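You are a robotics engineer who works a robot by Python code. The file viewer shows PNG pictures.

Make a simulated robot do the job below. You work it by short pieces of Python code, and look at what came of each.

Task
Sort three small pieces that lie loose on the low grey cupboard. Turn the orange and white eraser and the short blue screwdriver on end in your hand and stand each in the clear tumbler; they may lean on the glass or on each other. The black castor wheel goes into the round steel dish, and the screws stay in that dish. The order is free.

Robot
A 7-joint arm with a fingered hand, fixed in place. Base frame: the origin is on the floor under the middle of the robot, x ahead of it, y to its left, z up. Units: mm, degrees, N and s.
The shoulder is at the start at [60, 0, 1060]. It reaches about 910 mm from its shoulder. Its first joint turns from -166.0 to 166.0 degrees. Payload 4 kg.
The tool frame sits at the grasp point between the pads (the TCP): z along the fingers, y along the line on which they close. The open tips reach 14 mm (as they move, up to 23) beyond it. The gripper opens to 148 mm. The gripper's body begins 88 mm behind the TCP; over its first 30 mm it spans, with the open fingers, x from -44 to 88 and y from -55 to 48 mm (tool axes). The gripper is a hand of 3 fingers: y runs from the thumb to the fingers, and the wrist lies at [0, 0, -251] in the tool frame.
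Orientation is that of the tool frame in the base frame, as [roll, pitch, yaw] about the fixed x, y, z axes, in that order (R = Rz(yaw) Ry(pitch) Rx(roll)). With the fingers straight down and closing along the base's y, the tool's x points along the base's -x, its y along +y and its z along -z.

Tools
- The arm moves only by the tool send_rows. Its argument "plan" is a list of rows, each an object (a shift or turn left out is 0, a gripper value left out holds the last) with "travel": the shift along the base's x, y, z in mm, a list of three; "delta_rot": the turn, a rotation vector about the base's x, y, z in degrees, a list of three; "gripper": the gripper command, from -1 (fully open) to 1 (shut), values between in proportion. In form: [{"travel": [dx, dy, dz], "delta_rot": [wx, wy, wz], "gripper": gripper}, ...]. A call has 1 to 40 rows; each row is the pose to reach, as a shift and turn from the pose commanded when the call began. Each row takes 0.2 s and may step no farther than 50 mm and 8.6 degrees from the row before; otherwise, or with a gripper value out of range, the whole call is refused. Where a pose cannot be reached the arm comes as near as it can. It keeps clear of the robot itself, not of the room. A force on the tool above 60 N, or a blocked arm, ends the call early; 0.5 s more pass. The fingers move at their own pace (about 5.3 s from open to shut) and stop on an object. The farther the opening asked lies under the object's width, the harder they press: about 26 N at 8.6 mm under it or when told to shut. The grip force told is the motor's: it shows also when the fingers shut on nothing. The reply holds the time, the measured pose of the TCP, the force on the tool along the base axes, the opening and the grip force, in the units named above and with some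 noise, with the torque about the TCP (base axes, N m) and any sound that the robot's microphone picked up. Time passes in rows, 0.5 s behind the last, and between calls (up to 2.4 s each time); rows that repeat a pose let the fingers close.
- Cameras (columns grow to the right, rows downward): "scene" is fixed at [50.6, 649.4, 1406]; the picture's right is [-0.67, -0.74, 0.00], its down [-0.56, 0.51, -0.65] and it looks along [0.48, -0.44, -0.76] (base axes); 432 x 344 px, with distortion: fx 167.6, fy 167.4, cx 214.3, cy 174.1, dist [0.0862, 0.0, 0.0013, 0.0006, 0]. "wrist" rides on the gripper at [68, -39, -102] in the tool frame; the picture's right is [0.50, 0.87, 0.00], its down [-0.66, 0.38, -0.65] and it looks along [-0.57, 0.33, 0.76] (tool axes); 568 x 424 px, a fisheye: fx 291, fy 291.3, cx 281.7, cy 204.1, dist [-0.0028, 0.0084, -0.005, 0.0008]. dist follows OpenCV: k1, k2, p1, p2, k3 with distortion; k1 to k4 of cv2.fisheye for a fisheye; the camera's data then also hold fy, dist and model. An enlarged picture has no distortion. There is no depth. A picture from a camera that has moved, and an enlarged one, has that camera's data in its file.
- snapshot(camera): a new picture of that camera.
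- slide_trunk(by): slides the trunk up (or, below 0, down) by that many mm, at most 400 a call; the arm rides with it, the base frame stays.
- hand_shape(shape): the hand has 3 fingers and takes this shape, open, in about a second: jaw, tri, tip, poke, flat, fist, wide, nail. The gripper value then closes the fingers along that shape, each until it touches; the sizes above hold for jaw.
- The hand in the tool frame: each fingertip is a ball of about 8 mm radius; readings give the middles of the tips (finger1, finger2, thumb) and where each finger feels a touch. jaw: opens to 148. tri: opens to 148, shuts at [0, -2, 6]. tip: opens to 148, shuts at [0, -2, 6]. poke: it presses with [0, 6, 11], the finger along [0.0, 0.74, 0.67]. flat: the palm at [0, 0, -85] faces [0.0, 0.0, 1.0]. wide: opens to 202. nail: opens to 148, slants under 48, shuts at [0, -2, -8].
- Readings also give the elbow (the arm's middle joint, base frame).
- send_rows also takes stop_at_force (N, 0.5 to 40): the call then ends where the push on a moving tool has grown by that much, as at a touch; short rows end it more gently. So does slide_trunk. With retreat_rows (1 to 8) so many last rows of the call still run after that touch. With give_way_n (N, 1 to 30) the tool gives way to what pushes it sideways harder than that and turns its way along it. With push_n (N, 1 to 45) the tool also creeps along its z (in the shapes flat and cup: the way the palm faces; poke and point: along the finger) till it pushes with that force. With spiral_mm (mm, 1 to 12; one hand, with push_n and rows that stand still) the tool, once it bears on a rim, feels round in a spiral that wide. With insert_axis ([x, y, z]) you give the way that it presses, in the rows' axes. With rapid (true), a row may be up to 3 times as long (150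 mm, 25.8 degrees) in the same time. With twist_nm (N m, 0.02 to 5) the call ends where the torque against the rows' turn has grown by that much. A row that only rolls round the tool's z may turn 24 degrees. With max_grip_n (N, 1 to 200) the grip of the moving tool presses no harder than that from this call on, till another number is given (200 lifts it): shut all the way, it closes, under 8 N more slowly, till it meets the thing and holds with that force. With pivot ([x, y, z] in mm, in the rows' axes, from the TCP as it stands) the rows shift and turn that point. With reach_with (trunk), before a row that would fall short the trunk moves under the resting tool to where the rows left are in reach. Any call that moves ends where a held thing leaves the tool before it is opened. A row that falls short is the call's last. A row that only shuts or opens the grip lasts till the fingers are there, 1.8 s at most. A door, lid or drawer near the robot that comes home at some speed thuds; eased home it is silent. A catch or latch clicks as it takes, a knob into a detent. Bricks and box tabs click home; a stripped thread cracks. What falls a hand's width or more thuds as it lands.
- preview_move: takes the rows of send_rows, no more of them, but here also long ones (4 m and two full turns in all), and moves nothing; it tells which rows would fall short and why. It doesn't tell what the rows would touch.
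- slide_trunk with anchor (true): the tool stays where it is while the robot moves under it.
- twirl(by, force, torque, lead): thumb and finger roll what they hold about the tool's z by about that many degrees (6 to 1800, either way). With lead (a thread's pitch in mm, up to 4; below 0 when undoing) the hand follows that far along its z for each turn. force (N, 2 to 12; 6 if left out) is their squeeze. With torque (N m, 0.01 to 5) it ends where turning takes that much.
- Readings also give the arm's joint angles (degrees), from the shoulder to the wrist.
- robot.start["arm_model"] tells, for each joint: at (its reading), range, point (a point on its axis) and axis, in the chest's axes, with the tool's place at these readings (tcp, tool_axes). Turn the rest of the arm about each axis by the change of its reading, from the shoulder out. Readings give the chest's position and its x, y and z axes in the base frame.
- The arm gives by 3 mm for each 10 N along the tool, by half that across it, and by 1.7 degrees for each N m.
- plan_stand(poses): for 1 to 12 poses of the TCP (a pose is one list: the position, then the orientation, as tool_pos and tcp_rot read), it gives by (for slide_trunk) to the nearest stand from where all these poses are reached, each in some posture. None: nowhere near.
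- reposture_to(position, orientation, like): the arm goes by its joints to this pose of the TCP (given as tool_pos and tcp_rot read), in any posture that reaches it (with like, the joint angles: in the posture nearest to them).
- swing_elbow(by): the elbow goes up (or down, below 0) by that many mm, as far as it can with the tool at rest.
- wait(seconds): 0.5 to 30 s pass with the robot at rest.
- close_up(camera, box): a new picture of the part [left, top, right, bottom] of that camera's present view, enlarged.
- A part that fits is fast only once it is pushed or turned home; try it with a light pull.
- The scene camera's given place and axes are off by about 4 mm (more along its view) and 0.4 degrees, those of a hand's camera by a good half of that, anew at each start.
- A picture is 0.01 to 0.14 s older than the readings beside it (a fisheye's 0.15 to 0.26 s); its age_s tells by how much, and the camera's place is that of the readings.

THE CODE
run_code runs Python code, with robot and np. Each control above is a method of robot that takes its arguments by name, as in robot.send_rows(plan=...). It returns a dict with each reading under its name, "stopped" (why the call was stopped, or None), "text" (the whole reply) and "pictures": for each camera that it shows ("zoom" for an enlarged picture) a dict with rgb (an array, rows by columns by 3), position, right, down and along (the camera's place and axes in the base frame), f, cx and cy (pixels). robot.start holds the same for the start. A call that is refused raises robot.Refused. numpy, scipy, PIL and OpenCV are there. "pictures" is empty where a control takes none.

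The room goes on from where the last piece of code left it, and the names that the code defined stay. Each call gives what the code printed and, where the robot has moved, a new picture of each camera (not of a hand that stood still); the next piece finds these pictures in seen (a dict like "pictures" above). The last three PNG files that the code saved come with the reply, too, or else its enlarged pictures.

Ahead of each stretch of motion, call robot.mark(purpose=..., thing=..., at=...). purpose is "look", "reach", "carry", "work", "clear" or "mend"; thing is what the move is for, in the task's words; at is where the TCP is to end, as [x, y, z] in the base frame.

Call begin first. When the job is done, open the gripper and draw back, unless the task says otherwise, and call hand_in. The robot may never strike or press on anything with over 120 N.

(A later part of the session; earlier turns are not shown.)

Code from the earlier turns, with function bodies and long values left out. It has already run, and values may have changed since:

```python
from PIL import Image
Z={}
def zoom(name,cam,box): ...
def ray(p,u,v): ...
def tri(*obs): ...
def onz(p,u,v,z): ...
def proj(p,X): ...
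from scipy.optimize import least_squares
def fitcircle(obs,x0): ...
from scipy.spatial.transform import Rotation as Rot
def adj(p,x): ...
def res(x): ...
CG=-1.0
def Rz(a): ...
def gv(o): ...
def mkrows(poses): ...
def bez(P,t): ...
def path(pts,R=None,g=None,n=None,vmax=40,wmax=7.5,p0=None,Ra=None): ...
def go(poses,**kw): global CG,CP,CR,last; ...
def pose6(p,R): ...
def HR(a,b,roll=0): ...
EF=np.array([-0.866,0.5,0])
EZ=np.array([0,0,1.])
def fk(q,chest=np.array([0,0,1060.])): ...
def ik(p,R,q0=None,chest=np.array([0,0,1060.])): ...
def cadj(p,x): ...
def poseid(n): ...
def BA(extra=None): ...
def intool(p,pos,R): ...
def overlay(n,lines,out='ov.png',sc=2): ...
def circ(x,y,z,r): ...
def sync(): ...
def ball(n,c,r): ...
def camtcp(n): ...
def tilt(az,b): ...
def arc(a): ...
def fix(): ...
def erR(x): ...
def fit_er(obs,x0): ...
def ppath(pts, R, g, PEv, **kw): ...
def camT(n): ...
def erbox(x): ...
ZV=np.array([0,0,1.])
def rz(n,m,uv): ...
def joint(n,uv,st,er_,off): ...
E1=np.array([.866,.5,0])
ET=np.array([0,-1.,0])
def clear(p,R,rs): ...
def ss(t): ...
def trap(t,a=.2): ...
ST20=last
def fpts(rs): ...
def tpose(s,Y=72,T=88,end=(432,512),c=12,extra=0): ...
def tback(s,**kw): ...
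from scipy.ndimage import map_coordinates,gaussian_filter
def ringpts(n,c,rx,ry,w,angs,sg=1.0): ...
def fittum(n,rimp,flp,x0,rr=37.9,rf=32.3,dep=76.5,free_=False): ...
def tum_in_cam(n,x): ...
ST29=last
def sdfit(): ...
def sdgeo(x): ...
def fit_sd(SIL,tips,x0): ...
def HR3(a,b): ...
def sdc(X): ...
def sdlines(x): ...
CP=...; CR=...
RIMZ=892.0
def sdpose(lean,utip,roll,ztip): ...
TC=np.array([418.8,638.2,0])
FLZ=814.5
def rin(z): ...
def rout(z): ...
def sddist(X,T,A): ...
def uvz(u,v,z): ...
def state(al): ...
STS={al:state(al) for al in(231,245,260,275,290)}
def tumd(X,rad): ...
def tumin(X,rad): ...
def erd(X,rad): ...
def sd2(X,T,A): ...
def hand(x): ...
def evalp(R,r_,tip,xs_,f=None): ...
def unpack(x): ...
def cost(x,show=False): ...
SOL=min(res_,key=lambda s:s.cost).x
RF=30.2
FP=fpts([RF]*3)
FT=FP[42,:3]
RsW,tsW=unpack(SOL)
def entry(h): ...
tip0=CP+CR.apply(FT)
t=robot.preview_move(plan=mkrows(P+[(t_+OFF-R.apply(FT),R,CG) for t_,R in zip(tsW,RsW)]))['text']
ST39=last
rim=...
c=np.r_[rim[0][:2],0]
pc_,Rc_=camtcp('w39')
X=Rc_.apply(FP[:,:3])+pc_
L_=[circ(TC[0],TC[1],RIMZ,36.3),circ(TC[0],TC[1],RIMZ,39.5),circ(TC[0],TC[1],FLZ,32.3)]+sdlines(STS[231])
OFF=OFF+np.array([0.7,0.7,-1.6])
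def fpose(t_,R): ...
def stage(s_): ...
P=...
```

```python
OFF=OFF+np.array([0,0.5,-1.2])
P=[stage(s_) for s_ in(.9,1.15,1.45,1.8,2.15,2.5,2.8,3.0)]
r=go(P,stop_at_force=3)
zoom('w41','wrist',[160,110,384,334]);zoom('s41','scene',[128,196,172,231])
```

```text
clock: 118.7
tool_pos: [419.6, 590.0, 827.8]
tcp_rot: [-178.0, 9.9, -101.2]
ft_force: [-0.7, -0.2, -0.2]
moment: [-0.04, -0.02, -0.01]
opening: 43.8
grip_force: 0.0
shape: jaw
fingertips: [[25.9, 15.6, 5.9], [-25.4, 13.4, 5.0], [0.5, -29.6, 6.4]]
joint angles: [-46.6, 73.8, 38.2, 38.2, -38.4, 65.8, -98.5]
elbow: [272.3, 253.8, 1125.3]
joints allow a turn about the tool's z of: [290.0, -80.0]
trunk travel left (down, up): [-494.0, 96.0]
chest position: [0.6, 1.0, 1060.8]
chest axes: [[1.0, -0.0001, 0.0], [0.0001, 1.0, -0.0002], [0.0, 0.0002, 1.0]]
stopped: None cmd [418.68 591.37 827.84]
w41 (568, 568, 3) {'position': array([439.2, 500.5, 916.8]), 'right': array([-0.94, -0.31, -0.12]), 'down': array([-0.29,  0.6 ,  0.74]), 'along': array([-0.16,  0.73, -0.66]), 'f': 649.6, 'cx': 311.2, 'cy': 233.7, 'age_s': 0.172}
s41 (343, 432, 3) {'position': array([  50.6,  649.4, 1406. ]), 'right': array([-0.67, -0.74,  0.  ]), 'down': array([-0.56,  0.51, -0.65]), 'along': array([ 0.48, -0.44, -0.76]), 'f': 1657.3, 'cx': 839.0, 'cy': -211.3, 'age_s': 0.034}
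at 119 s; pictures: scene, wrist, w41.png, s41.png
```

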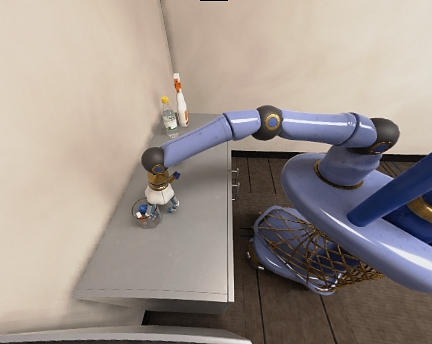

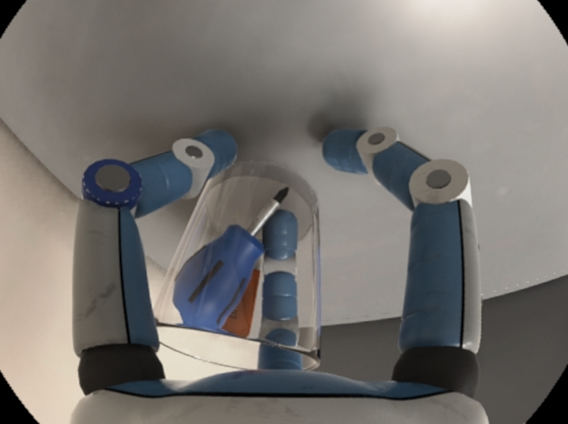

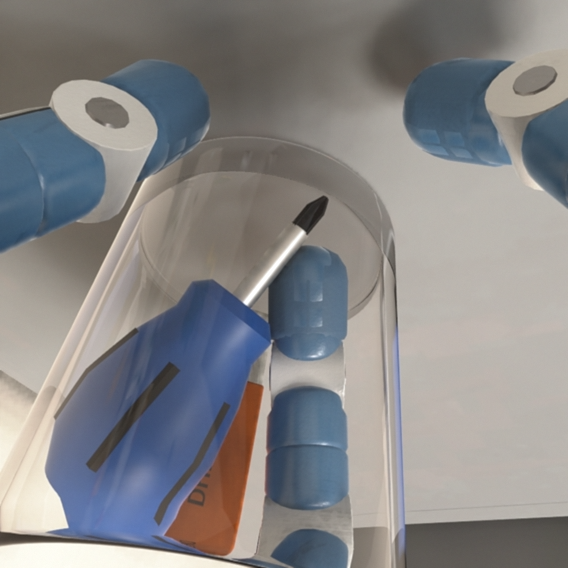

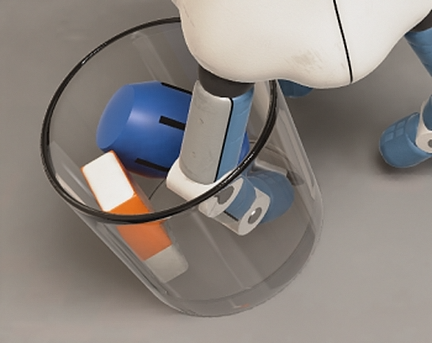

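```python
fix()
def rimS(n,pts):
    X=np.array([onz(n,u,v,892)[:2] for u,v in pts]);s=least_squares(lambda x:np.hypot(*(X-x[:2]).T)-x[2],[420,638,38]);return s.x
def autorim(n,c0,angs):
    g=gaussian_filter(Z[n]['rgb'].astype(float).mean(2),1.5);pts=[]
    for a in np.radians(angs):
        rr=np.linspace(32,44,121);q=proj(n,np.c_[c0[0]+rr*np.cos(a),c0[1]+rr*np.sin(a),892+0*rr]);pts.append(q[np.argmin(map_coordinates(g,[q[:,1],q[:,0]],order=1))])
    return rimS(n,pts)
an=list(range(-10,125,10))+[200,210,220]
c39=autorim('s39_b',(420,638),an);c40=autorim('s40',(420,638),an);c41=autorim('s41',(422,635),an);print(c39,c40,c41)
S41={'w41':[(46,475),(65,525),(80,390),(178,305),(192,282),(272,340),(248,372),(200,470),(292,223),(307,235),(232,294),(248,306)],'s41':[(130,82),(160,82),(97,140),(130,172),(160,177)]}
x41=fit_sd(S41,[('w41',326,197)],[410,606,813,228,50])
S40={'w40':[(76,490),(90,440),(207,347),(222,327),(298,390),(279,413),(325,270),(338,281),(263,338),(278,351)],'s40':[(138,96),(165,97),(98,150),(125,183)]}
x40=fit_sd(S40,[('w40',360,245),('s40',307,225)],[400,613,813,216,44])
for x,c in((x40,c40),(x41,c41)):
    T,A=sdgeo(x);H=T-71*A
    print('lean',90-x[4],[(np.hypot(*(X[:2]-c[:2])).round(1),np.degrees(np.arctan2(*(X[:2]-c[:2])[::-1])).round()%360) for X in(T,H)])
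for n,pts,c in(('s40',[(71,174),(101,157),(124,205),(95,221)],c40),('s41',[(81,167),(112,149),(136,196),(106,213)],c41)):
    X=np.array([onz(n,u,v,875)[:2] for u,v in pts])-c[:2];print(X.round(1).tolist(),np.degrees(np.arctan2(*X.mean(0)[::-1])))
```

```text
[419.84 637.97  38.86] [420.15 637.34  39.18] [422.46 634.69  39.16]
[415.11 602.12 816.01 236.    46.64] 1.209486969963803
[398.19 613.09 812.57 216.23  44.12] 0.5189928763896345
lean 45.881460959122 [(np.float64(32.7), np.float64(228.0)), (np.float64(20.0), np.float64(17.0))]
lean 43.363308860303945 [(np.float64(33.4), np.float64(257.0)), (np.float64(21.4), np.float64(21.0))]
[[13.8, 31.6], [12.9, 20.8], [-9.5, 23.1], [-8.4, 33.3]] 85.35991584396824
[[11.7, 30.4], [10.9, 19.1], [-11.5, 21.1], [-10.5, 31.8]] 89.62098381075491
at 119 s; pictures: none, as the robot has not moved
```

```python
sh=np.r_[(c41-c40)[:2],0];OFF0=OFF.copy();P=[]
for i,s_ in enumerate((3.1,3.3,3.55,3.85,4.15,4.45,4.7,4.9,5.0)):
    OFF=OFF0+sh*min(1,(i+1)/7);P.append(stage(s_))
assert 'every row' in robot.preview_move(plan=mkrows(P))['text']
r=go(P,stop_at_force=3)
zoom('w42','wrist',[160,110,384,334]);zoom('s42','scene',[128,194,172,229])
fix();c42=autorim('s42',(425,632),list(range(10,135,10))+[190,200,210]);print(c42)
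```

```text
clock: 120.7
tool_pos: [437.3, 584.7, 828.9]
tcp_rot: [-172.5, 7.1, -90.9]
ft_force: [-1.3, -0.1, 0.1]
moment: [0.01, 0.03, 0.02]
opening: 44.7
grip_force: 0.1
shape: jaw
fingertips: [[25.9, 15.6, 5.9], [-26.3, 14.9, 6.3], [0.5, -29.6, 6.4]]
touch: [-, [-25.9, 8.7, 6.9], -]
joint angles: [-48.5, 75.3, 37.0, 33.4, -41.5, 68.5, -108.9]
elbow: [261.7, 263.5, 1118.2]
joints allow a turn about the tool's z of: [290.0, -60.0]
trunk travel left (down, up): [-494.0, 96.0]
chest position: [0.6, 1.2, 1060.8]
chest axes: [[1.0, 0.0, 0.0], [0.0, 1.0, -0.0004], [0.0, 0.0004, 1.0]]
stopped: None cmd [436.86 587.22 830.73]
w42 (568, 568, 3) {'position': array([461.8, 505.4, 924.9]), 'right': array([-0.87, -0.47, -0.17]), 'down': array([-0.45,  0.58,  0.67]), 'along': array([-0.21,  0.66, -0.72]), 'f': 649.6, 'cx': 311.2, 'cy': 233.7, 'age_s': 0.18}
s42 (343, 432, 3) {'position': array([  50.6,  649.4, 1406. ]), 'right': array([-0.67, -0.74,  0.  ]), 'down': array([-0.56,  0.51, -0.65]), 'along': array([ 0.48, -0.44, -0.76]), 'f': 1657.3, 'cx': 839.8, 'cy': -192.0, 'age_s': 0.042}
[424.73 632.54  39.24]
at 121 s; pictures: scene, wrist, w42.png, s42.png
```

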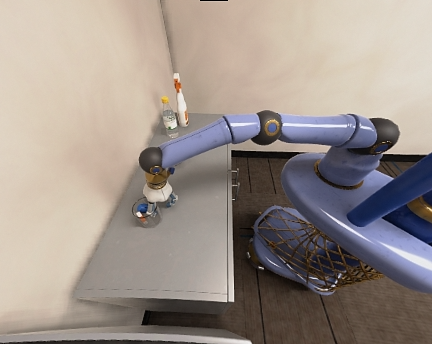

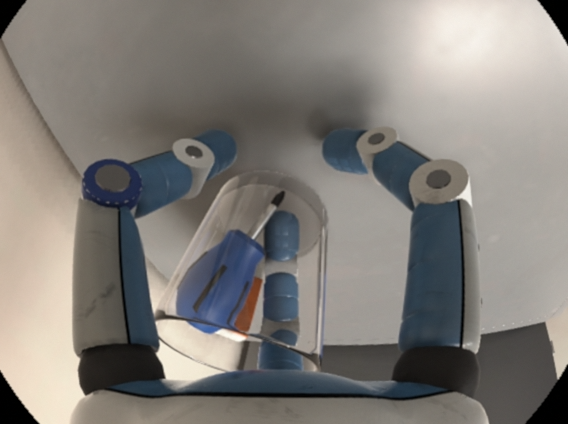

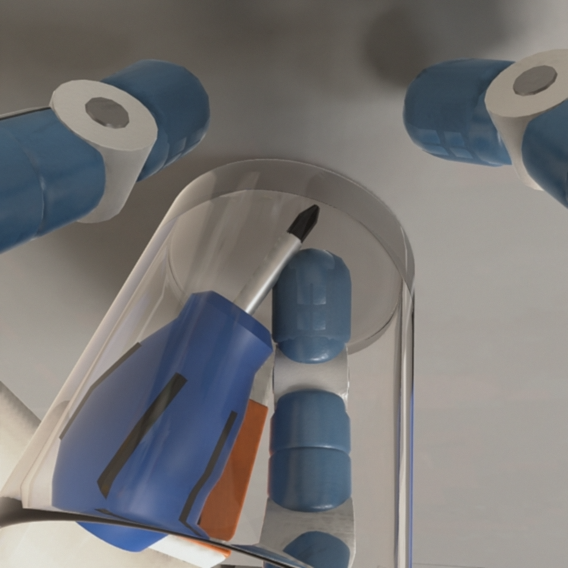

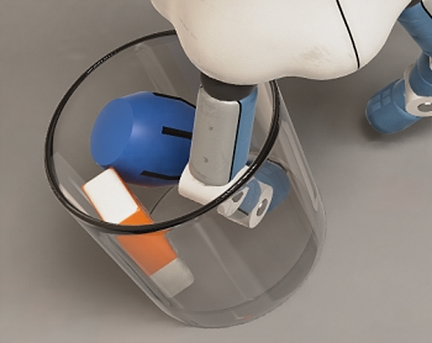

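```python
def pol(X,c): return (float(np.hypot(*(X[:2]-c[:2])).round(1)),float(np.degrees(np.arctan2(*(X[:2]-c[:2])[::-1])).round()%360))
X=np.array([onz('s42',u,v,875)[:2] for u,v in [(82,186),(113,167),(140,210),(110,229)]])-c42[:2];print(X.round(1).tolist(),np.degrees(np.arctan2(*X.mean(0)[::-1])))
for n,uv,c in(('w40',(360,245),c40),('w41',(326,197),c41),('w42',(318,206),c42)): print(n,pol(onz(n,*uv,812.5),c))
# butt face centres seen by the scene camera, 81 mm from the tip
for n,uv,w,tv,c in(('s40',(118,126),'w40',(360,245),c40),('s41',(115,116),'w41',(326,197),c41),('s42',(112,132),'w42',(318,206),c42)):
    T=onz(w,*tv,812.5);cc,d=ray(n,*uv);b=(cc-T)@d;t_=-b-np.sqrt(b*b-((cc-T)@(cc-T)-81.5**2));B=cc+t_*d
    print(n,'butt',B,pol(B,c),'lean',np.degrees(np.arccos((B-T)[2]/81.5)))
```

```text
[[9.5, 32.4], [9.1, 21.0], [-12.6, 21.5], [-12.3, 32.5]] 93.39166526799143
w40 (33.8, 227.0)
w41 (30.7, 254.0)
w42 (30.7, 281.0)
s40 butt [446.37 647.99 866.94] (28.3, 22.0) lean 48.089411705264574
s41 butt [444.55 646.99 875.51] (25.3, 29.0) lean 39.36343325469657
s42 butt [444.12 647.41 878.98] (24.4, 37.0) lean 35.34191764466995
at 121 s; pictures: none, as the robot has not moved
```

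```python
TCold=TC.copy();TC=TCold+np.r_[(c42-c40)[:2],0];OFF=OFF0.copy()
STS2={}
for al,ea_ in((283,89),(295,90),(307,92),(319,94)):
    UE=np.array([np.cos(np.radians(ea_)),np.sin(np.radians(ea_)),0]);VE=np.cross(ZV,UE)
    edge=np.array([uvz(19+3*(z-FLZ)/60,-8.5,z) for z in np.linspace(840,875,12)]);STS2[al]=state(al);print(al,STS2[al][3]%360,90-STS2[al][4])
UE=np.array([np.cos(np.radians(93)),np.sin(np.radians(93)),0]);VE=np.cross(ZV,UE)
tnow=CP-OFF+CR.apply(FT);print(pol(tnow,TC),tnow[2],{a:round(float(b),1) for a,b in evalp(CR,RF,tnow,STS2[283])[0].items()})
h0=SOL[22:25]
def cost2(x,show=False):
    r=[]
    def base(e): return [2*min(0,e['wall']-2.5),2*min(0,e['er']-6),2*min(0,e['floor']-3.5),min(0,e['out']-6),min(0,e['table']-7),min(0,e['reach']+1)]
    for k,al in enumerate((295,307,319)):
        w=(k+1)/3;t_=TC+x[3+3*k:6+3*k];e,_=evalp(hand(h0*(1-w)+x[:3]*w),RF,t_,STS2[al],FP);r+=base(e)+[.4*min(0,e['handle']-.5),e['shaft']*.4,min(0,e['side']-9)]
        if show: print(al,pol(t_,TC),t_[2].round(1),{a:round(float(b),1) for a,b in e.items()})
    return np.r_[r,.02*(x[:3]-h0)]
x0=np.r_[h0+[12,0,-3],np.concatenate([[21*np.cos(np.radians(b)),21*np.sin(np.radians(b)),827.5] for b in(277,290,303)])]
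S2=least_squares(cost2,x0,max_nfev=150);print(S2.cost,S2.x[:3]);cost2(S2.x,True);
```

```text
283 255.5 35.0
295 264.75 32.25
307 274.25 29.5
319 284.0 26.25
(19.6, 265.0) 827.4965916045373 {'wall': 2.8, 'er': 13.7, 'floor': 4.0, 'out': 21.9, 'table': 11.8, 'reach': -0.3, 'handle': -0.4, 'shaft': -0.1, 's': -15.4, 'sh': -28.0, 'side': 11.2}
0.06755727963976442 [130.12   5.93 -15.37]
295 (20.1, 277.0) 827.0 {'wall': 2.5, 'er': 14.2, 'floor': 3.5, 'out': 24.1, 'table': 12.2, 'reach': 0.4, 'handle': 0.1, 'shaft': 0.2, 's': -14.4, 'sh': -27.2, 'side': 11.5}
307 (21.6, 290.0) 827.0 {'wall': 2.5, 'er': 14.7, 'floor': 3.5, 'out': 26.6, 'table': 13.6, 'reach': 0.6, 'handle': 0.3, 'shaft': 0.1, 's': -13.5, 'sh': -28.0, 'side': 11.4}
319 (21.6, 302.0) 827.0 {'wall': 2.5, 'er': 13.3, 'floor': 3.5, 'out': 27.5, 'table': 15.2, 'reach': -1.0, 'handle': 0.3, 'shaft': 0.2, 's': -13.3, 'sh': -27.9, 'side': 11.5}
at 121 s; pictures: none, as the robot has not moved
```

```python
ts2=[tnow]+[TC+S2.x[3+3*k:6+3*k] for k in range(3)]
def stage2(s_):
    k=min(2,int(s_));w=s_-k;return fpose(ts2[k]*(1-w)+ts2[k+1]*w+np.array([1.6,-.4,0])*s_/3,hand(h0*(1-s_/3)+S2.x[:3]*s_/3))
P=[stage2(s_) for s_ in(.15,.45,.85,1.3,1.75,2.2,2.55,2.85,3.0)]
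assert 'every row' in robot.preview_move(plan=mkrows(P))['text']
r=go(P,stop_at_force=3)
zoom('w43','wrist',[160,110,384,334]);zoom('s43','scene',[128,194,172,229])
fix();c43=autorim('s43',(427,632),list(range(20,135,10))+[190,200,210]);print(c43)
```

```text
clock: 123.0
tool_pos: [455.1, 588.9, 832.9]
tcp_rot: [-164.2, 3.1, -79.3]
ft_force: [-1.0, 0.7, 0.7]
moment: [0.01, -0.02, 0.0]
opening: 44.6
grip_force: 0.1
shape: jaw
fingertips: [[25.9, 15.6, 5.9], [-26.3, 14.9, 6.3], [0.5, -29.6, 6.4]]
touch: [-, [-25.2, 8.7, 7.9], -]
joint angles: [-50.8, 75.3, 34.0, 32.7, -46.6, 66.8, -117.4]
elbow: [255.0, 273.0, 1116.2]
joints allow a turn about the tool's z of: [300.0, -60.0]
trunk travel left (down, up): [-494.0, 96.0]
chest position: [0.6, 1.1, 1060.8]
chest axes: [[1.0, 0.0, 0.0], [0.0, 1.0, -0.0003], [0.0, 0.0003, 1.0]]
stopped: None cmd [455.43 591.4  834.33]
w43 (568, 568, 3) {'position': array([479.9, 518.8, 938.3]), 'right': array([-0.73, -0.63, -0.26]), 'down': array([-0.65,  0.51,  0.56]), 'along': array([-0.22,  0.58, -0.79]), 'f': 649.6, 'cx': 311.2, 'cy': 233.7, 'age_s': 0.188}
s43 (343, 432, 3) {'position': array([  50.6,  649.4, 1406. ]), 'right': array([-0.67, -0.74,  0.  ]), 'down': array([-0.56,  0.51, -0.65]), 'along': array([ 0.48, -0.44, -0.76]), 'f': 1657.3, 'cx': 839.8, 'cy': -192.0, 'age_s': 0.05}
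[429.25 630.28  39.19]
at 123 s; pictures: scene, wrist, w43.png, s43.png
```

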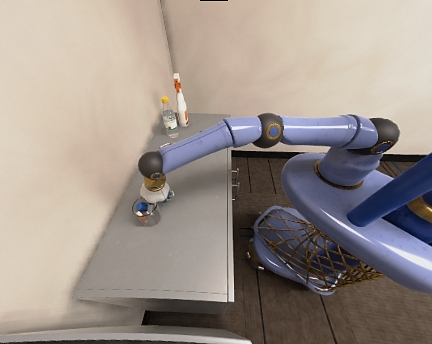

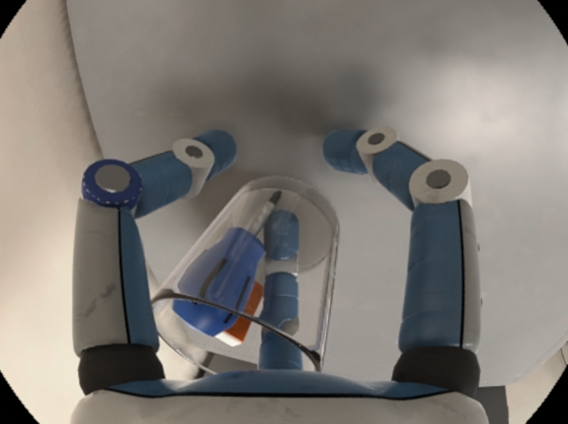

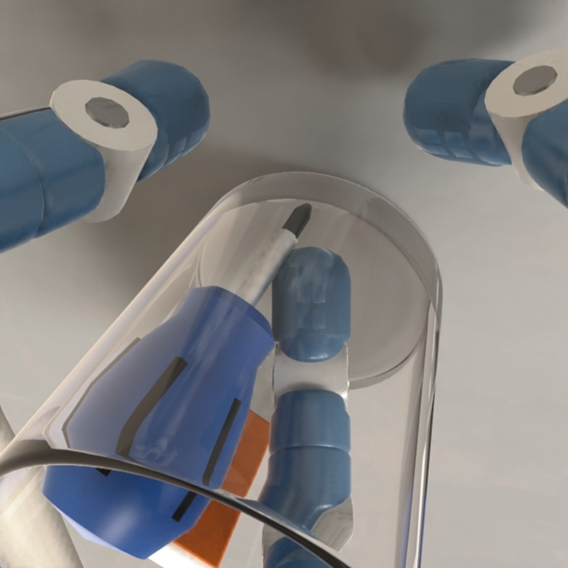

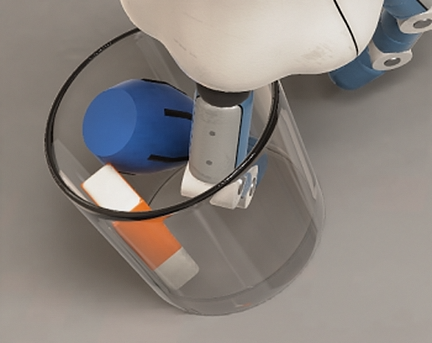

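```python
X=np.array([onz('s43',u,v,875)[:2] for u,v in [(80,185),(108,164),(141,200)]])-c43[:2];print(X.round(1).tolist(),np.degrees(np.arctan2(*((X[0]+X[2])/2)[::-1])))
def leanest(n,uv,T,c):
    cc,d=ray(n,*uv);b=(cc-T)@d;t_=-b-np.sqrt(b*b-((cc-T)@(cc-T)-81.5**2));B=cc+t_*d
    print('tip',pol(T,c),'butt',B,pol(B,c),'lean',np.degrees(np.arccos((B-T)[2]/81.5)));return B
T43=onz('w43',309,204,813.5);B43=leanest('s43',(110,122),T43,c43)
TC=TCold+np.r_[(c43-c40)[:2],0]
UE=np.array([np.cos(np.radians(102)),np.sin(np.radians(102)),0]);VE=np.cross(ZV,UE)
A=(T43-B43)/81.5;xs43=np.r_[T43+np.r_[(TC[:2]-c43[:2]),0],np.degrees(np.arctan2(A[1],A[0])),np.degrees(np.arcsin(-A[2]))]
tnow=CP-OFF+CR.apply(FT);print(pol(tnow,TC),{a:round(float(b),1) for a,b in evalp(CR,RF,tnow,xs43)[0].items()})
h1=S2.x[:3];HS=[4,14,28,42,56,70,84]
def cost3(x,show=False):
    r=[];prev=(tnow-TC)[:2]
    for k,h in enumerate(HS):
        w=h/84;t_=np.r_[TC[:2]+x[3+2*k:5+2*k],tnow[2]+h];e,_=evalp(hand(h1*(1-w)+x[:3]*w),RF,t_,xs43,FP)
        r+=[2*min(0,e['wall']-6),2*min(0,e['er']-8),min(0,e['out']-7),min(0,e['table']-7),min(0,e['reach']+1),min(0,e['handle']-(4 if k==0 else 7)),min(0,e['shaft']-4)]+list(.05*(x[3+2*k:5+2*k]-prev));prev=x[3+2*k:5+2*k]
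        if show: print(h,pol(t_,TC),{a:round(float(b),1) for a,b in e.items()})
    return np.r_[r,.05*(x[:3]-h1)]
S3=least_squares(cost3,np.r_[h1,np.tile([-4,-14],7)],max_nfev=150);print(S3.cost,S3.x[:3]);cost3(S3.x,True);
```

```text
[[5.8, 35.0], [6.9, 24.0], [-13.9, 21.8]] 98.09196239060907
tip (31.7, 310.0) butt [444.36 646.14 884.29] (21.9, 46.0) lean 29.7070616750818
(18.6, 297.0) {'wall': 2.1, 'er': 9.0, 'floor': 3.5, 'out': 24.1, 'table': 15.2, 'reach': -1.5, 'handle': -0.8, 'shaft': -0.3, 's': -16.3, 'sh': -27.4, 'side': 11.0}
110.98049380485837 [123.22  12.39  -3.93]
4 (16.6, 297.0) {'wall': 3.2, 'er': 7.8, 'floor': 7.5, 'out': 22.3, 'table': 18.7, 'reach': -2.5, 'handle': -2.6, 'shaft': 0.4, 's': -20.7, 'sh': -28.6, 'side': 11.7}
14 (22.6, 286.0) {'wall': 2.3, 'er': 16.8, 'floor': 17.5, 'out': 25.0, 'table': 27.6, 'reach': 4.1, 'handle': -0.7, 'shaft': 5.8, 's': -26.0, 'sh': -29.3, 'side': 14.0}
28 (20.9, 275.0) {'wall': 4.7, 'er': 19.0, 'floor': 31.5, 'out': 20.9, 'table': 40.0, 'reach': 4.9, 'handle': 3.8, 'shaft': 14.6, 's': -39.0, 'sh': -39.0, 'side': 18.2}
42 (17.3, 251.0) {'wall': 6.0, 'er': 18.3, 'floor': 45.5, 'out': 12.3, 'table': 52.5, 'reach': 4.2, 'handle': 6.7, 'shaft': 28.1, 's': -53.8, 'sh': -53.8, 'side': 24.9}
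56 (14.0, 254.0) {'wall': 13.0, 'er': 22.5, 'floor': 59.5, 'out': 11.5, 'table': 65.1, 'reach': -0.5, 'handle': 6.7, 'shaft': 38.5, 's': -67.3, 'sh': -67.3, 'side': 22.8}
70 (15.1, 253.0) {'wall': 13.0, 'er': 29.7, 'floor': 73.5, 'out': 12.4, 'table': 77.7, 'reach': -1.0, 'handle': 14.1, 'shaft': 51.5, 's': -78.9, 'sh': -78.9, 'side': 23.3}
84 (16.9, 252.0) {'wall': 18.4, 'er': 39.7, 'floor': 87.5, 'out': 18.3, 'table': 90.5, 'reach': -1.3, 'handle': 25.5, 'shaft': 65.1, 's': -90.4, 'sh': -90.4, 'side': 24.5}
at 123 s; pictures: none, as the robot has not moved
```

```python
HS=[2,12,26,42,56,70,84];WS=[.25,.45,.65,.85,1,1,1]
def cost3(x,show=False):
    r=[];prev=None
    for k,(h,w) in enumerate(zip(HS,WS)):
        t_=np.r_[TC[:2]+x[3+2*k:5+2*k],tnow[2]+h];e,_=evalp(hand(h1*(1-w)+x[:3]*w),RF,t_,xs43,FP)
        r+=[min(0,e['wall']-5),min(0,e['er']-8),min(0,e['out']-7),min(0,e['table']-7),min(0,e['reach']+2),min(0,e['handle']-6),min(0,e['shaft']-4)]
        if prev is not None: r+=list(.1*(x[3+2*k:5+2*k]-prev))
        prev=x[3+2*k:5+2*k]
        if show: print(h,pol(t_,TC),{a:round(float(b),1) for a,b in e.items()})
    return np.r_[r,.03*(x[:3]-h1)]
S3=least_squares(cost3,np.r_[120,10,-5,np.tile([-5,-16],7)],max_nfev=200,x_scale=1.0);print(S3.cost,S3.x[:3]);cost3(S3.x,True);
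```

```text
1.9088998318455923 [97.13 31.79 26.53]
2 (12.1, 254.0) {'wall': 4.5, 'er': 8.8, 'floor': 5.5, 'out': 14.7, 'table': 8.4, 'reach': 4.1, 'handle': 5.6, 'shaft': 11.5, 's': -21.2, 'sh': -28.1, 'side': 22.1}
12 (15.5, 244.0) {'wall': 9.3, 'er': 15.2, 'floor': 15.5, 'out': 13.8, 'table': 13.7, 'reach': 7.4, 'handle': 6.0, 'shaft': 14.4, 's': -29.0, 'sh': -54.3, 'side': 25.7}
26 (17.7, 241.0) {'wall': 7.8, 'er': 19.4, 'floor': 29.5, 'out': 12.1, 'table': 21.7, 'reach': 6.5, 'handle': 6.0, 'shaft': 19.9, 's': -40.5, 'sh': -56.1, 'side': 27.6}
42 (18.6, 242.0) {'wall': 7.7, 'er': 23.8, 'floor': 45.5, 'out': 9.6, 'table': 28.8, 'reach': 1.9, 'handle': 8.5, 'shaft': 30.1, 's': -54.0, 'sh': -58.9, 'side': 28.1}
56 (19.8, 242.0) {'wall': 7.2, 'er': 26.1, 'floor': 59.5, 'out': 7.8, 'table': 37.3, 'reach': -2.0, 'handle': 13.0, 'shaft': 41.6, 's': -65.6, 'sh': -68.6, 'side': 28.6}
70 (20.1, 244.0) {'wall': 8.1, 'er': 31.8, 'floor': 73.5, 'out': 7.6, 'table': 51.3, 'reach': -1.9, 'handle': 18.7, 'shaft': 53.7, 's': -77.5, 'sh': -77.5, 'side': 28.4}
84 (20.6, 244.0) {'wall': 15.9, 'er': 40.9, 'floor': 87.5, 'out': 7.3, 'table': 65.3, 'reach': -2.0, 'handle': 28.4, 'shaft': 66.6, 's': -89.4, 'sh': -89.4, 'side': 28.5}
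at 123 s; pictures: none, as the robot has not moved
```

```python
def pt(r_,a,h): return np.r_[TC[:2]+r_*np.array([np.cos(np.radians(a)),np.sin(np.radians(a))]),tnow[2]+h]
h2=np.array([120,13,-5.])
WAY=[(18.2,294,0,.02),(17.2,286,0,.07),(16,275,.5,.14),(15.3,263,2,.22),(15.3,253,6,.3),(15.8,248,13,.4),(16.2,247,23,.52),(16.4,247,35,.65),(16.2,248,48,.78),(16,250,62,.9),(17,251,76,1),(20,252,90,1.08)]
P=[]
for r_,a,h,w in WAY:
    R=hand(h1*(1-w)+h2*w);e,_=evalp(R,RF,pt(r_,a,h),xs43,FP);P.append(fpose(pt(r_,a,h),R));print(h,{a:round(float(b),1) for a,b in e.items() if a not in('s','sh','side')})
print(robot.preview_move(plan=mkrows(P))['text'])
```

```text
0 {'wall': 1.3, 'er': 9.3, 'floor': 3.5, 'out': 23.3, 'table': 15.0, 'reach': -0.7, 'handle': -0.0, 'shaft': 0.8}
0 {'wall': -0.5, 'er': 10.0, 'floor': 3.5, 'out': 21.3, 'table': 14.4, 'reach': 1.0, 'handle': 2.0, 'shaft': 3.5}
0.5 {'wall': -2.3, 'er': 10.6, 'floor': 4.0, 'out': 18.5, 'table': 14.1, 'reach': 2.8, 'handle': 4.3, 'shaft': 6.7}
2 {'wall': -4.0, 'er': 11.0, 'floor': 5.5, 'out': 15.8, 'table': 14.8, 'reach': 4.5, 'handle': 6.1, 'shaft': 9.9}
6 {'wall': -4.8, 'er': 11.4, 'floor': 9.5, 'out': 13.5, 'table': 18.0, 'reach': 5.9, 'handle': 6.4, 'shaft': 12.3}
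13 {'wall': -4.6, 'er': 11.9, 'floor': 16.5, 'out': 12.5, 'table': 24.0, 'reach': 7.2, 'handle': 5.5, 'shaft': 13.7}
23 {'wall': -0.5, 'er': 12.9, 'floor': 26.5, 'out': 12.4, 'table': 32.8, 'reach': 8.0, 'handle': 6.5, 'shaft': 16.6}
35 {'wall': 4.7, 'er': 14.9, 'floor': 38.5, 'out': 12.3, 'table': 43.6, 'reach': 8.4, 'handle': 6.1, 'shaft': 23.3}
48 {'wall': 9.7, 'er': 20.1, 'floor': 51.5, 'out': 12.2, 'table': 55.4, 'reach': 7.9, 'handle': 7.1, 'shaft': 32.9}
62 {'wall': 11.3, 'er': 26.2, 'floor': 65.5, 'out': 12.3, 'table': 68.4, 'reach': 6.8, 'handle': 10.8, 'shaft': 44.7}
76 {'wall': 13.4, 'er': 34.3, 'floor': 79.5, 'out': 14.7, 'table': 81.7, 'reach': 6.6, 'handle': 19.7, 'shaft': 57.7}
90 {'wall': 21.0, 'er': 46.0, 'floor': 93.5, 'out': 23.3, 'table': 95.1, 'reach': 7.7, 'handle': 32.0, 'shaft': 71.3}
every row is in reach
fingertips at the last pose, as now bent (base frame): [[423.0, 561.0, 903.0], [424.0, 611.0, 915.0], [468.0, 585.0, 912.0]]
at 123 s; pictures: scene, wrist
```

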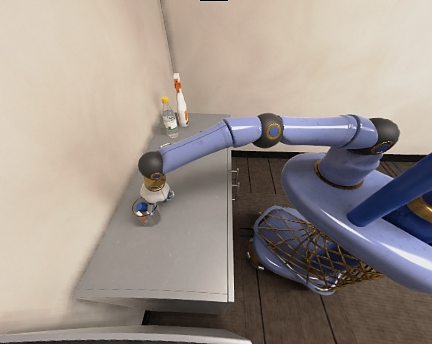

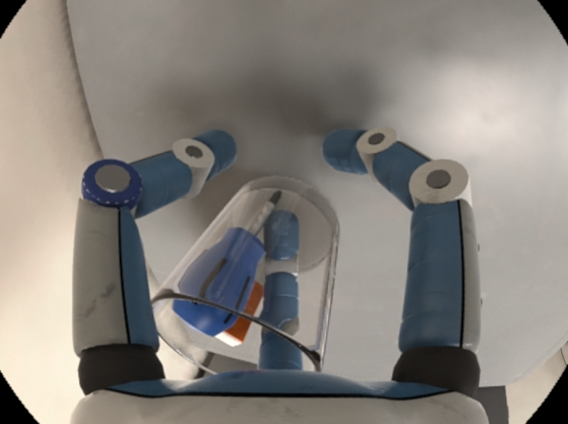

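```python
WAY=[(18.3,295,0,(129,6,-14.4)),(17.6,288,0,(127,6.3,-12)),(16.6,278,.5,(124,6.7,-9)),(15.8,267,2,(121,7.1,-6)),(15.8,257,6,(118.5,7.5,-3.6)),(16.2,251,13,(117,8,-2.4)),(16.6,248,23,(116,8.5,-2)),(16.8,247,35,(116,9,-2)),(16.8,247,48,(116,10,-2)),(16.8,249,62,(116,11,-2.5)),(17.5,250,76,(116,12,-3)),(20,251,90,(116,13,-4))]
P=[]
for r_,a,h,hh in WAY:
    R=hand(np.array(hh,float));e,_=evalp(R,RF,pt(r_,a,h),xs43,FP);P.append(fpose(pt(r_,a,h),R));print(h,{a:round(float(b),1) for a,b in e.items() if a not in('s','sh','side')})
pl,Rl,_=P[-1]
for k,dd in enumerate(([-2,-5,15],[-6,-13,30],[-12,-24,44],[-19,-36,55],[-25,-46,63],[-29,-53,68],[-30,-55,70])): P.append((pl+dd,Rl,-1.0 if k>0 else CG))
print(robot.preview_move(plan=mkrows(P))['text'])
```

```text
0 {'wall': 2.7, 'er': 8.8, 'floor': 3.5, 'out': 23.9, 'table': 14.7, 'reach': -2.4, 'handle': -0.6, 'shaft': 0.5}
0 {'wall': 3.7, 'er': 8.7, 'floor': 3.5, 'out': 23.0, 'table': 13.6, 'reach': -4.3, 'handle': 0.8, 'shaft': 2.8}
0.5 {'wall': 5.2, 'er': 8.3, 'floor': 4.0, 'out': 21.3, 'table': 12.8, 'reach': -6.9, 'handle': 2.4, 'shaft': 5.9}
2 {'wall': 6.5, 'er': 7.8, 'floor': 5.5, 'out': 19.4, 'table': 13.4, 'reach': -10.0, 'handle': 3.9, 'shaft': 8.9}
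6 {'wall': 7.2, 'er': 8.3, 'floor': 9.5, 'out': 17.6, 'table': 16.8, 'reach': -12.1, 'handle': 4.9, 'shaft': 11.4}
13 {'wall': 7.5, 'er': 9.7, 'floor': 16.5, 'out': 16.3, 'table': 23.3, 'reach': -11.8, 'handle': 5.1, 'shaft': 13.2}
23 {'wall': 8.7, 'er': 11.9, 'floor': 26.5, 'out': 15.4, 'table': 32.8, 'reach': -10.4, 'handle': 6.0, 'shaft': 16.5}
35 {'wall': 9.2, 'er': 14.6, 'floor': 38.5, 'out': 14.6, 'table': 44.4, 'reach': -9.2, 'handle': 6.3, 'shaft': 23.5}
48 {'wall': 9.8, 'er': 20.4, 'floor': 51.5, 'out': 13.9, 'table': 56.4, 'reach': -6.6, 'handle': 7.8, 'shaft': 33.2}
62 {'wall': 10.5, 'er': 26.7, 'floor': 65.5, 'out': 13.6, 'table': 69.4, 'reach': -3.3, 'handle': 11.6, 'shaft': 45.0}
76 {'wall': 13.0, 'er': 34.5, 'floor': 79.5, 'out': 14.8, 'table': 82.4, 'reach': 0.5, 'handle': 20.1, 'shaft': 57.9}
90 {'wall': 21.0, 'er': 45.9, 'floor': 93.5, 'out': 23.3, 'table': 95.4, 'reach': 6.9, 'handle': 32.1, 'shaft': 71.4}
every row is in reach
fingertips at the last pose, as now bent (base frame): [[390.0, 506.0, 973.0], [393.0, 556.0, 985.0], [436.0, 528.0, 981.0]]
at 123 s; pictures: scene, wrist
```

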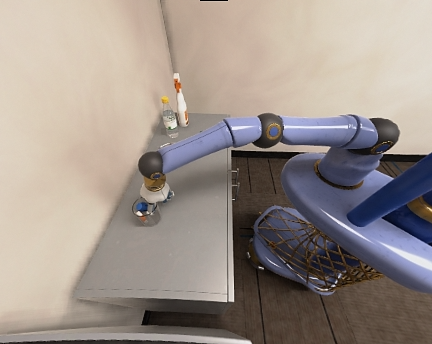

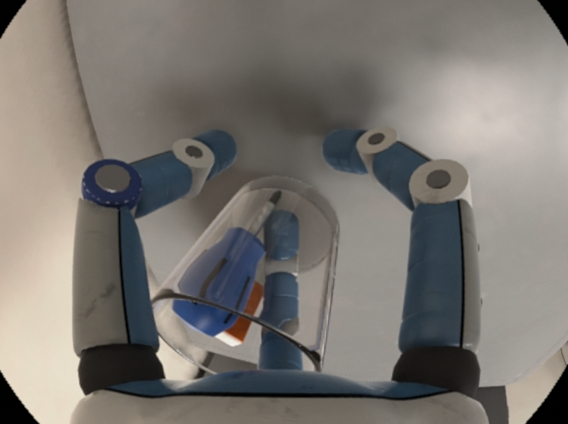

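```python
add=[.3,.8,1.4,2.1,2.6,2.6,2.3,2,1.4,.7,0,0]
P=[]
for (r_,a,h,hh),ad in zip(WAY,add):
    R=hand(np.array(hh,float)+[0,ad,0]);e,_=evalp(R,RF,pt(r_,a,h),xs43,FP);P.append(fpose(pt(r_,a,h),R));print(h,{a:round(float(b),1) for a,b in e.items() if a in('wall','er','out','table','reach','handle')})
    assert e['wall']>2 and e['reach']>-4
PX=P
robot.mark(purpose='clear',thing='short blue screwdriver',at=[float(a) for a in PX[-1][0]+[-30,-55,70]])
r=go(PX[:4],stop_at_force=3)
zoom('w44','wrist',[160,110,384,334]);zoom('s44','scene',[128,194,172,229])
```

```text
0 {'wall': 2.6, 'er': 9.1, 'out': 23.9, 'table': 14.4, 'reach': -1.2, 'handle': -0.5}
0 {'wall': 3.3, 'er': 9.5, 'out': 23.0, 'table': 12.8, 'reach': -1.4, 'handle': 0.8}
0.5 {'wall': 4.4, 'er': 9.6, 'out': 21.4, 'table': 11.5, 'reach': -1.7, 'handle': 2.4}
2 {'wall': 5.8, 'er': 9.8, 'out': 19.4, 'table': 11.4, 'reach': -2.3, 'handle': 3.9}
6 {'wall': 6.8, 'er': 10.4, 'out': 17.6, 'table': 14.3, 'reach': -2.6, 'handle': 4.9}
13 {'wall': 7.2, 'er': 11.6, 'out': 16.3, 'table': 20.8, 'reach': -2.4, 'handle': 5.1}
23 {'wall': 8.7, 'er': 13.1, 'out': 15.4, 'table': 30.6, 'reach': -2.0, 'handle': 6.3}
35 {'wall': 9.2, 'er': 15.4, 'out': 14.6, 'table': 42.4, 'reach': -1.8, 'handle': 6.4}
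48 {'wall': 9.8, 'er': 20.7, 'out': 13.8, 'table': 55.1, 'reach': -1.5, 'handle': 7.8}
62 {'wall': 10.5, 'er': 26.7, 'out': 13.6, 'table': 68.7, 'reach': -0.7, 'handle': 11.6}
76 {'wall': 13.0, 'er': 34.5, 'out': 14.8, 'table': 82.4, 'reach': 0.5, 'handle': 20.1}
90 {'wall': 21.0, 'er': 45.9, 'out': 23.3, 'table': 95.4, 'reach': 6.9, 'handle': 32.1}
clock: 124.3
tool_pos: [443.5, 587.5, 829.3]
tcp_rot: [-174.0, 9.1, -88.3]
ft_force: [-0.5, 0.1, -0.7]
moment: [0.0, 0.0, -0.01]
opening: 44.6
grip_force: 0.0
shape: jaw
fingertips: [[25.9, 15.6, 5.9], [-26.3, 14.9, 6.3], [0.5, -29.6, 6.4]]
joint angles: [-47.2, 76.2, 38.4, 32.0, -39.9, 67.7, -113.8]
elbow: [269.6, 260.7, 1112.3]
joints allow a turn about the tool's z of: [300.0, -60.0]
trunk travel left (down, up): [-494.0, 96.0]
chest position: [0.7, 1.1, 1060.8]
chest axes: [[1.0, 0.0, -0.0001], [0.0, 1.0, -0.0002], [0.0001, 0.0002, 1.0]]
stopped: None cmd [443.47 589.22 830.81]
w44 (568, 568, 3) {'position': array([475.8, 505.2, 922. ]), 'right': array([-0.85, -0.5 , -0.17]), 'down': array([-0.46,  0.54,  0.71]), 'along': array([-0.26,  0.68, -0.69]), 'f': 649.6, 'cx': 311.2, 'cy': 233.7, 'age_s': 0.16}
s44 (343, 432, 3) {'position': array([  50.6,  649.4, 1406. ]), 'right': array([-0.67, -0.74,  0.  ]), 'down': array([-0.56,  0.51, -0.65]), 'along': array([ 0.48, -0.44, -0.76]), 'f': 1657.3, 'cx': 839.8, 'cy': -192.0, 'age_s': 0.022}
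at 124 s; pictures: scene, wrist, w44.png, s44.png
```

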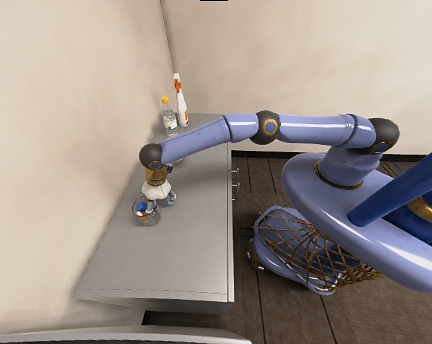

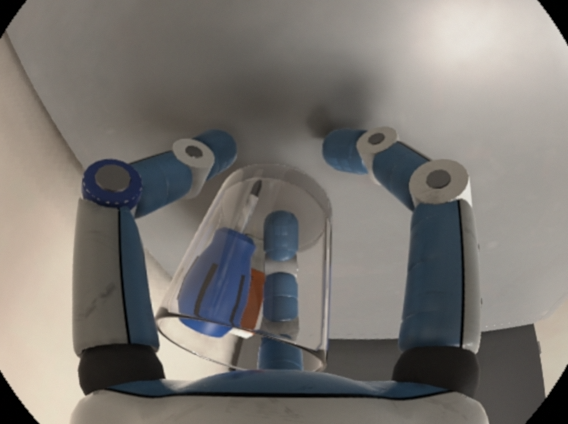

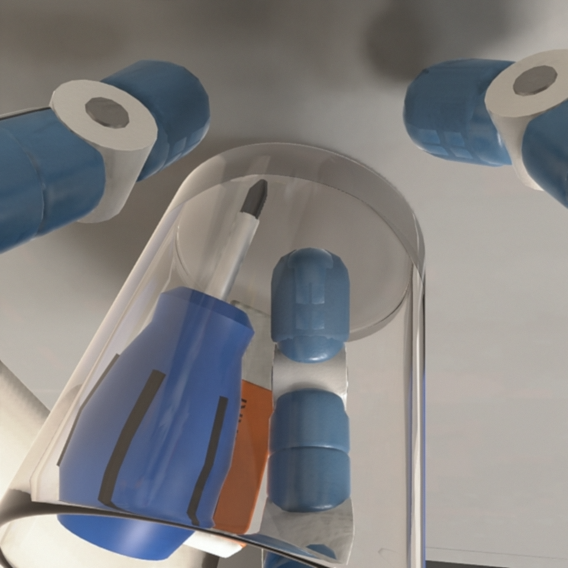

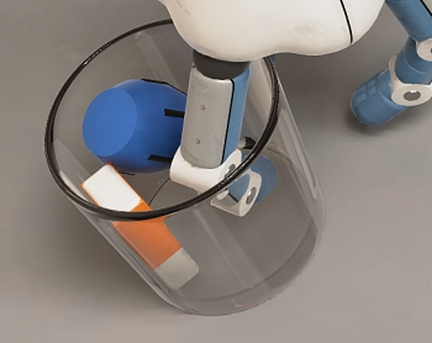

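```python
P=list(PX[4:]);pl,Rl,_=P[-1];Rend=HR(100,8);w=(Rend*Rl.inv()).as_rotvec()
N=18
for i in range(1,N+1):
    t=1-(1-i/N)**2;P.append((bez([pl,pl+[-4,-10,75],np.array([390,485,1030])],t),Rot.from_rotvec(w*ss(i/N))*Rl,-1.0 if i>1 else CG))
t=robot.preview_move(plan=mkrows(P))['text'];assert 'every row' in t
robot.mark(purpose='clear',thing='clear tumbler',at=[390,485,1030])
r=go(P)
zoom('s45_tu','scene',[128,194,172,229]);zoom('s45_di','scene',[146,135,196,175]);zoom('s45_all','scene',[70,90,250,310])
```

```text
clock: 129.9
tool_pos: [391.3, 484.7, 1028.0]
tcp_rot: [176.1, 7.1, -110.2]
ft_force: [0.3, 0.8, -0.4]
moment: [0.03, 0.0, 0.02]
opening: 147.9
grip_force: 0.0
shape: jaw
fingertips: [[70.6, 40.8, 5.1], [-70.8, 41.5, 6.0], [0.0, -81.9, 5.6]]
joint angles: [-29.3, 45.5, 48.1, 62.4, -28.4, 77.4, -89.8]
elbow: [268.5, 148.4, 1278.4]
joints allow a turn about the tool's z of: [290.0, -90.0]
trunk travel left (down, up): [-494.0, 96.0]
chest position: [0.6, 1.0, 1060.4]
chest axes: [[1.0, 0.0, 0.0], [0.0, 1.0, -0.0002], [0.0, 0.0002, 1.0]]
stopped: None cmd [ 390.  485. 1030.]
s45_tu (343, 432, 3) {'position': array([  50.6,  649.4, 1406. ]), 'right': array([-0.67, -0.74,  0.  ]), 'down': array([-0.56,  0.51, -0.65]), 'along': array([ 0.48, -0.44, -0.76]), 'f': 1657.3, 'cx': 839.8, 'cy': -192.0, 'age_s': 0.042}
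s45_di (343, 432, 3) {'position': array([  50.6,  649.4, 1406. ]), 'right': array([-0.67, -0.74,  0.  ]), 'down': array([-0.56,  0.51, -0.65]), 'along': array([ 0.48, -0.44, -0.76]), 'f': 1442.4, 'cx': 584.4, 'cy': 335.3, 'age_s': 0.042}
s45_all (343, 432, 3) {'position': array([  50.6,  649.4, 1406. ]), 'right': array([-0.67, -0.74,  0.  ]), 'down': array([-0.56,  0.51, -0.65]), 'along': array([ 0.48, -0.44, -0.76]), 'f': 272.5, 'cx': 298.0, 'cy': 133.8, 'age_s': 0.042}
at 130 s; pictures: scene, wrist, s45_tu.png, s45_di.png, s45_all.png
```

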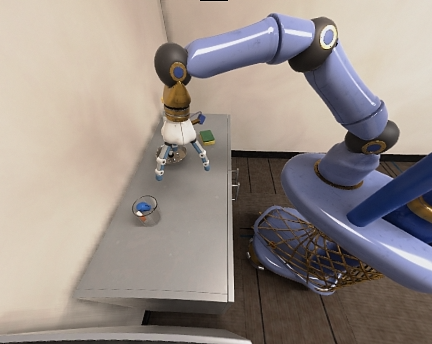

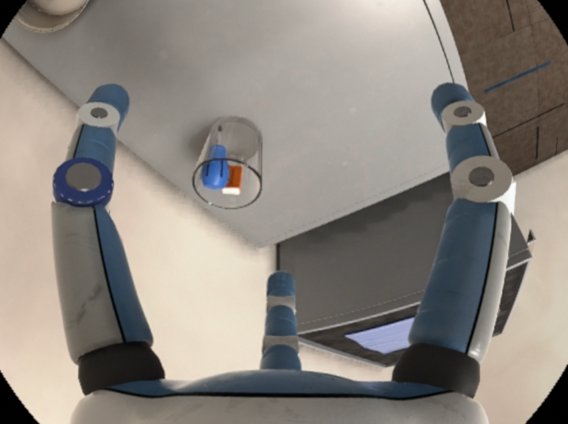

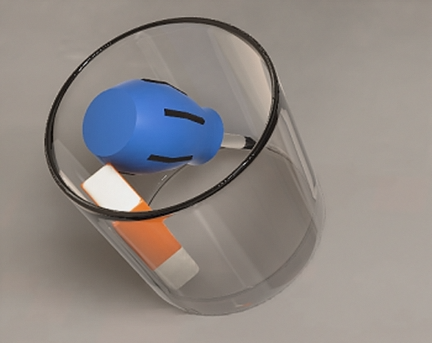

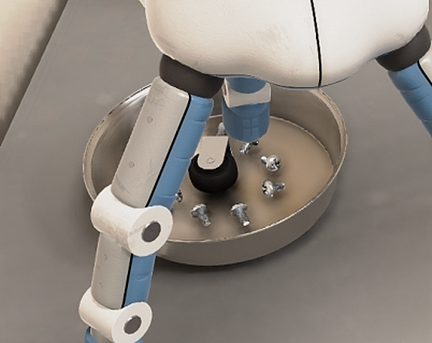

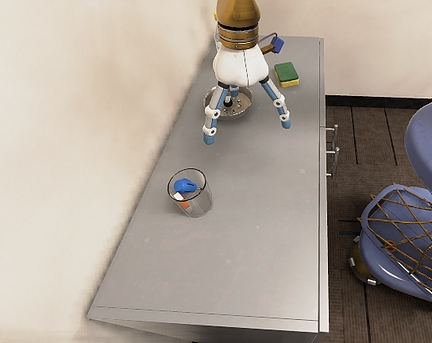

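```python
zoom('w45_tu','wrist',[178,112,278,212])
for nm,st,box in(('d20',ST20,(470,255,568,385)),('d31',ST29,(490,215,568,355))):
    if st['pictures']: Image.fromarray(st['pictures']['wrist']['rgb']).crop(box).resize(((box[2]-box[0])*6,(box[3]-box[1])*6),Image.LANCZOS).save(nm+'.png')
fix();c45=autorim('s45_tu',(429,630),list(range(0,360,15)));c0=autorim('s_tu',(430,657),list(range(0,360,15)));print(c45,c0,np.linalg.norm((c45-c0)[:2]))
leanest('s45_tu',(110,122),onz('w44',265,180,813.5),c45)
```

```text
w45_tu (568, 568, 3) {'position': array([ 407.8,  393.7, 1119.4]), 'right': array([-0.98, -0.17, -0.  ]), 'down': array([-0.12,  0.65,  0.75]), 'along': array([-0.13,  0.74, -0.66]), 'f': 1520.8, 'cx': 586.8, 'cy': 522.9, 'age_s': 0.18}
[429.32 630.83  38.89] [429.79 657.    38.94] 26.177490832793442
tip (32.4, 311.0) butt [444.35 646.14 884.31] (21.4, 46.0) lean 29.676202041607056
at 130 s; pictures: w45_tu.png
```

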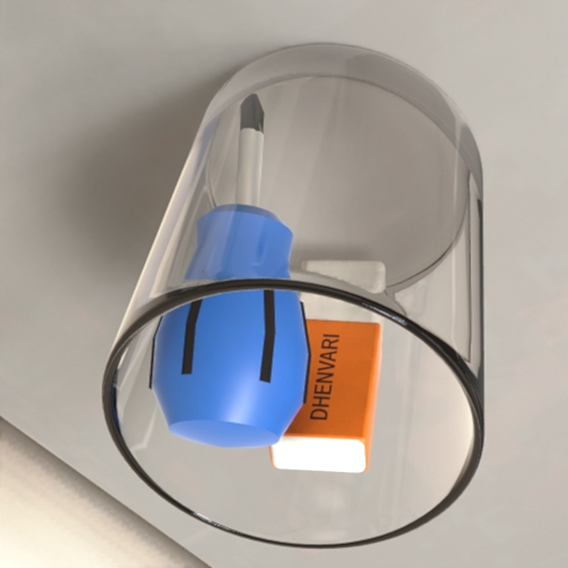

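Request:
hand_in()

```text
Handed in.
```

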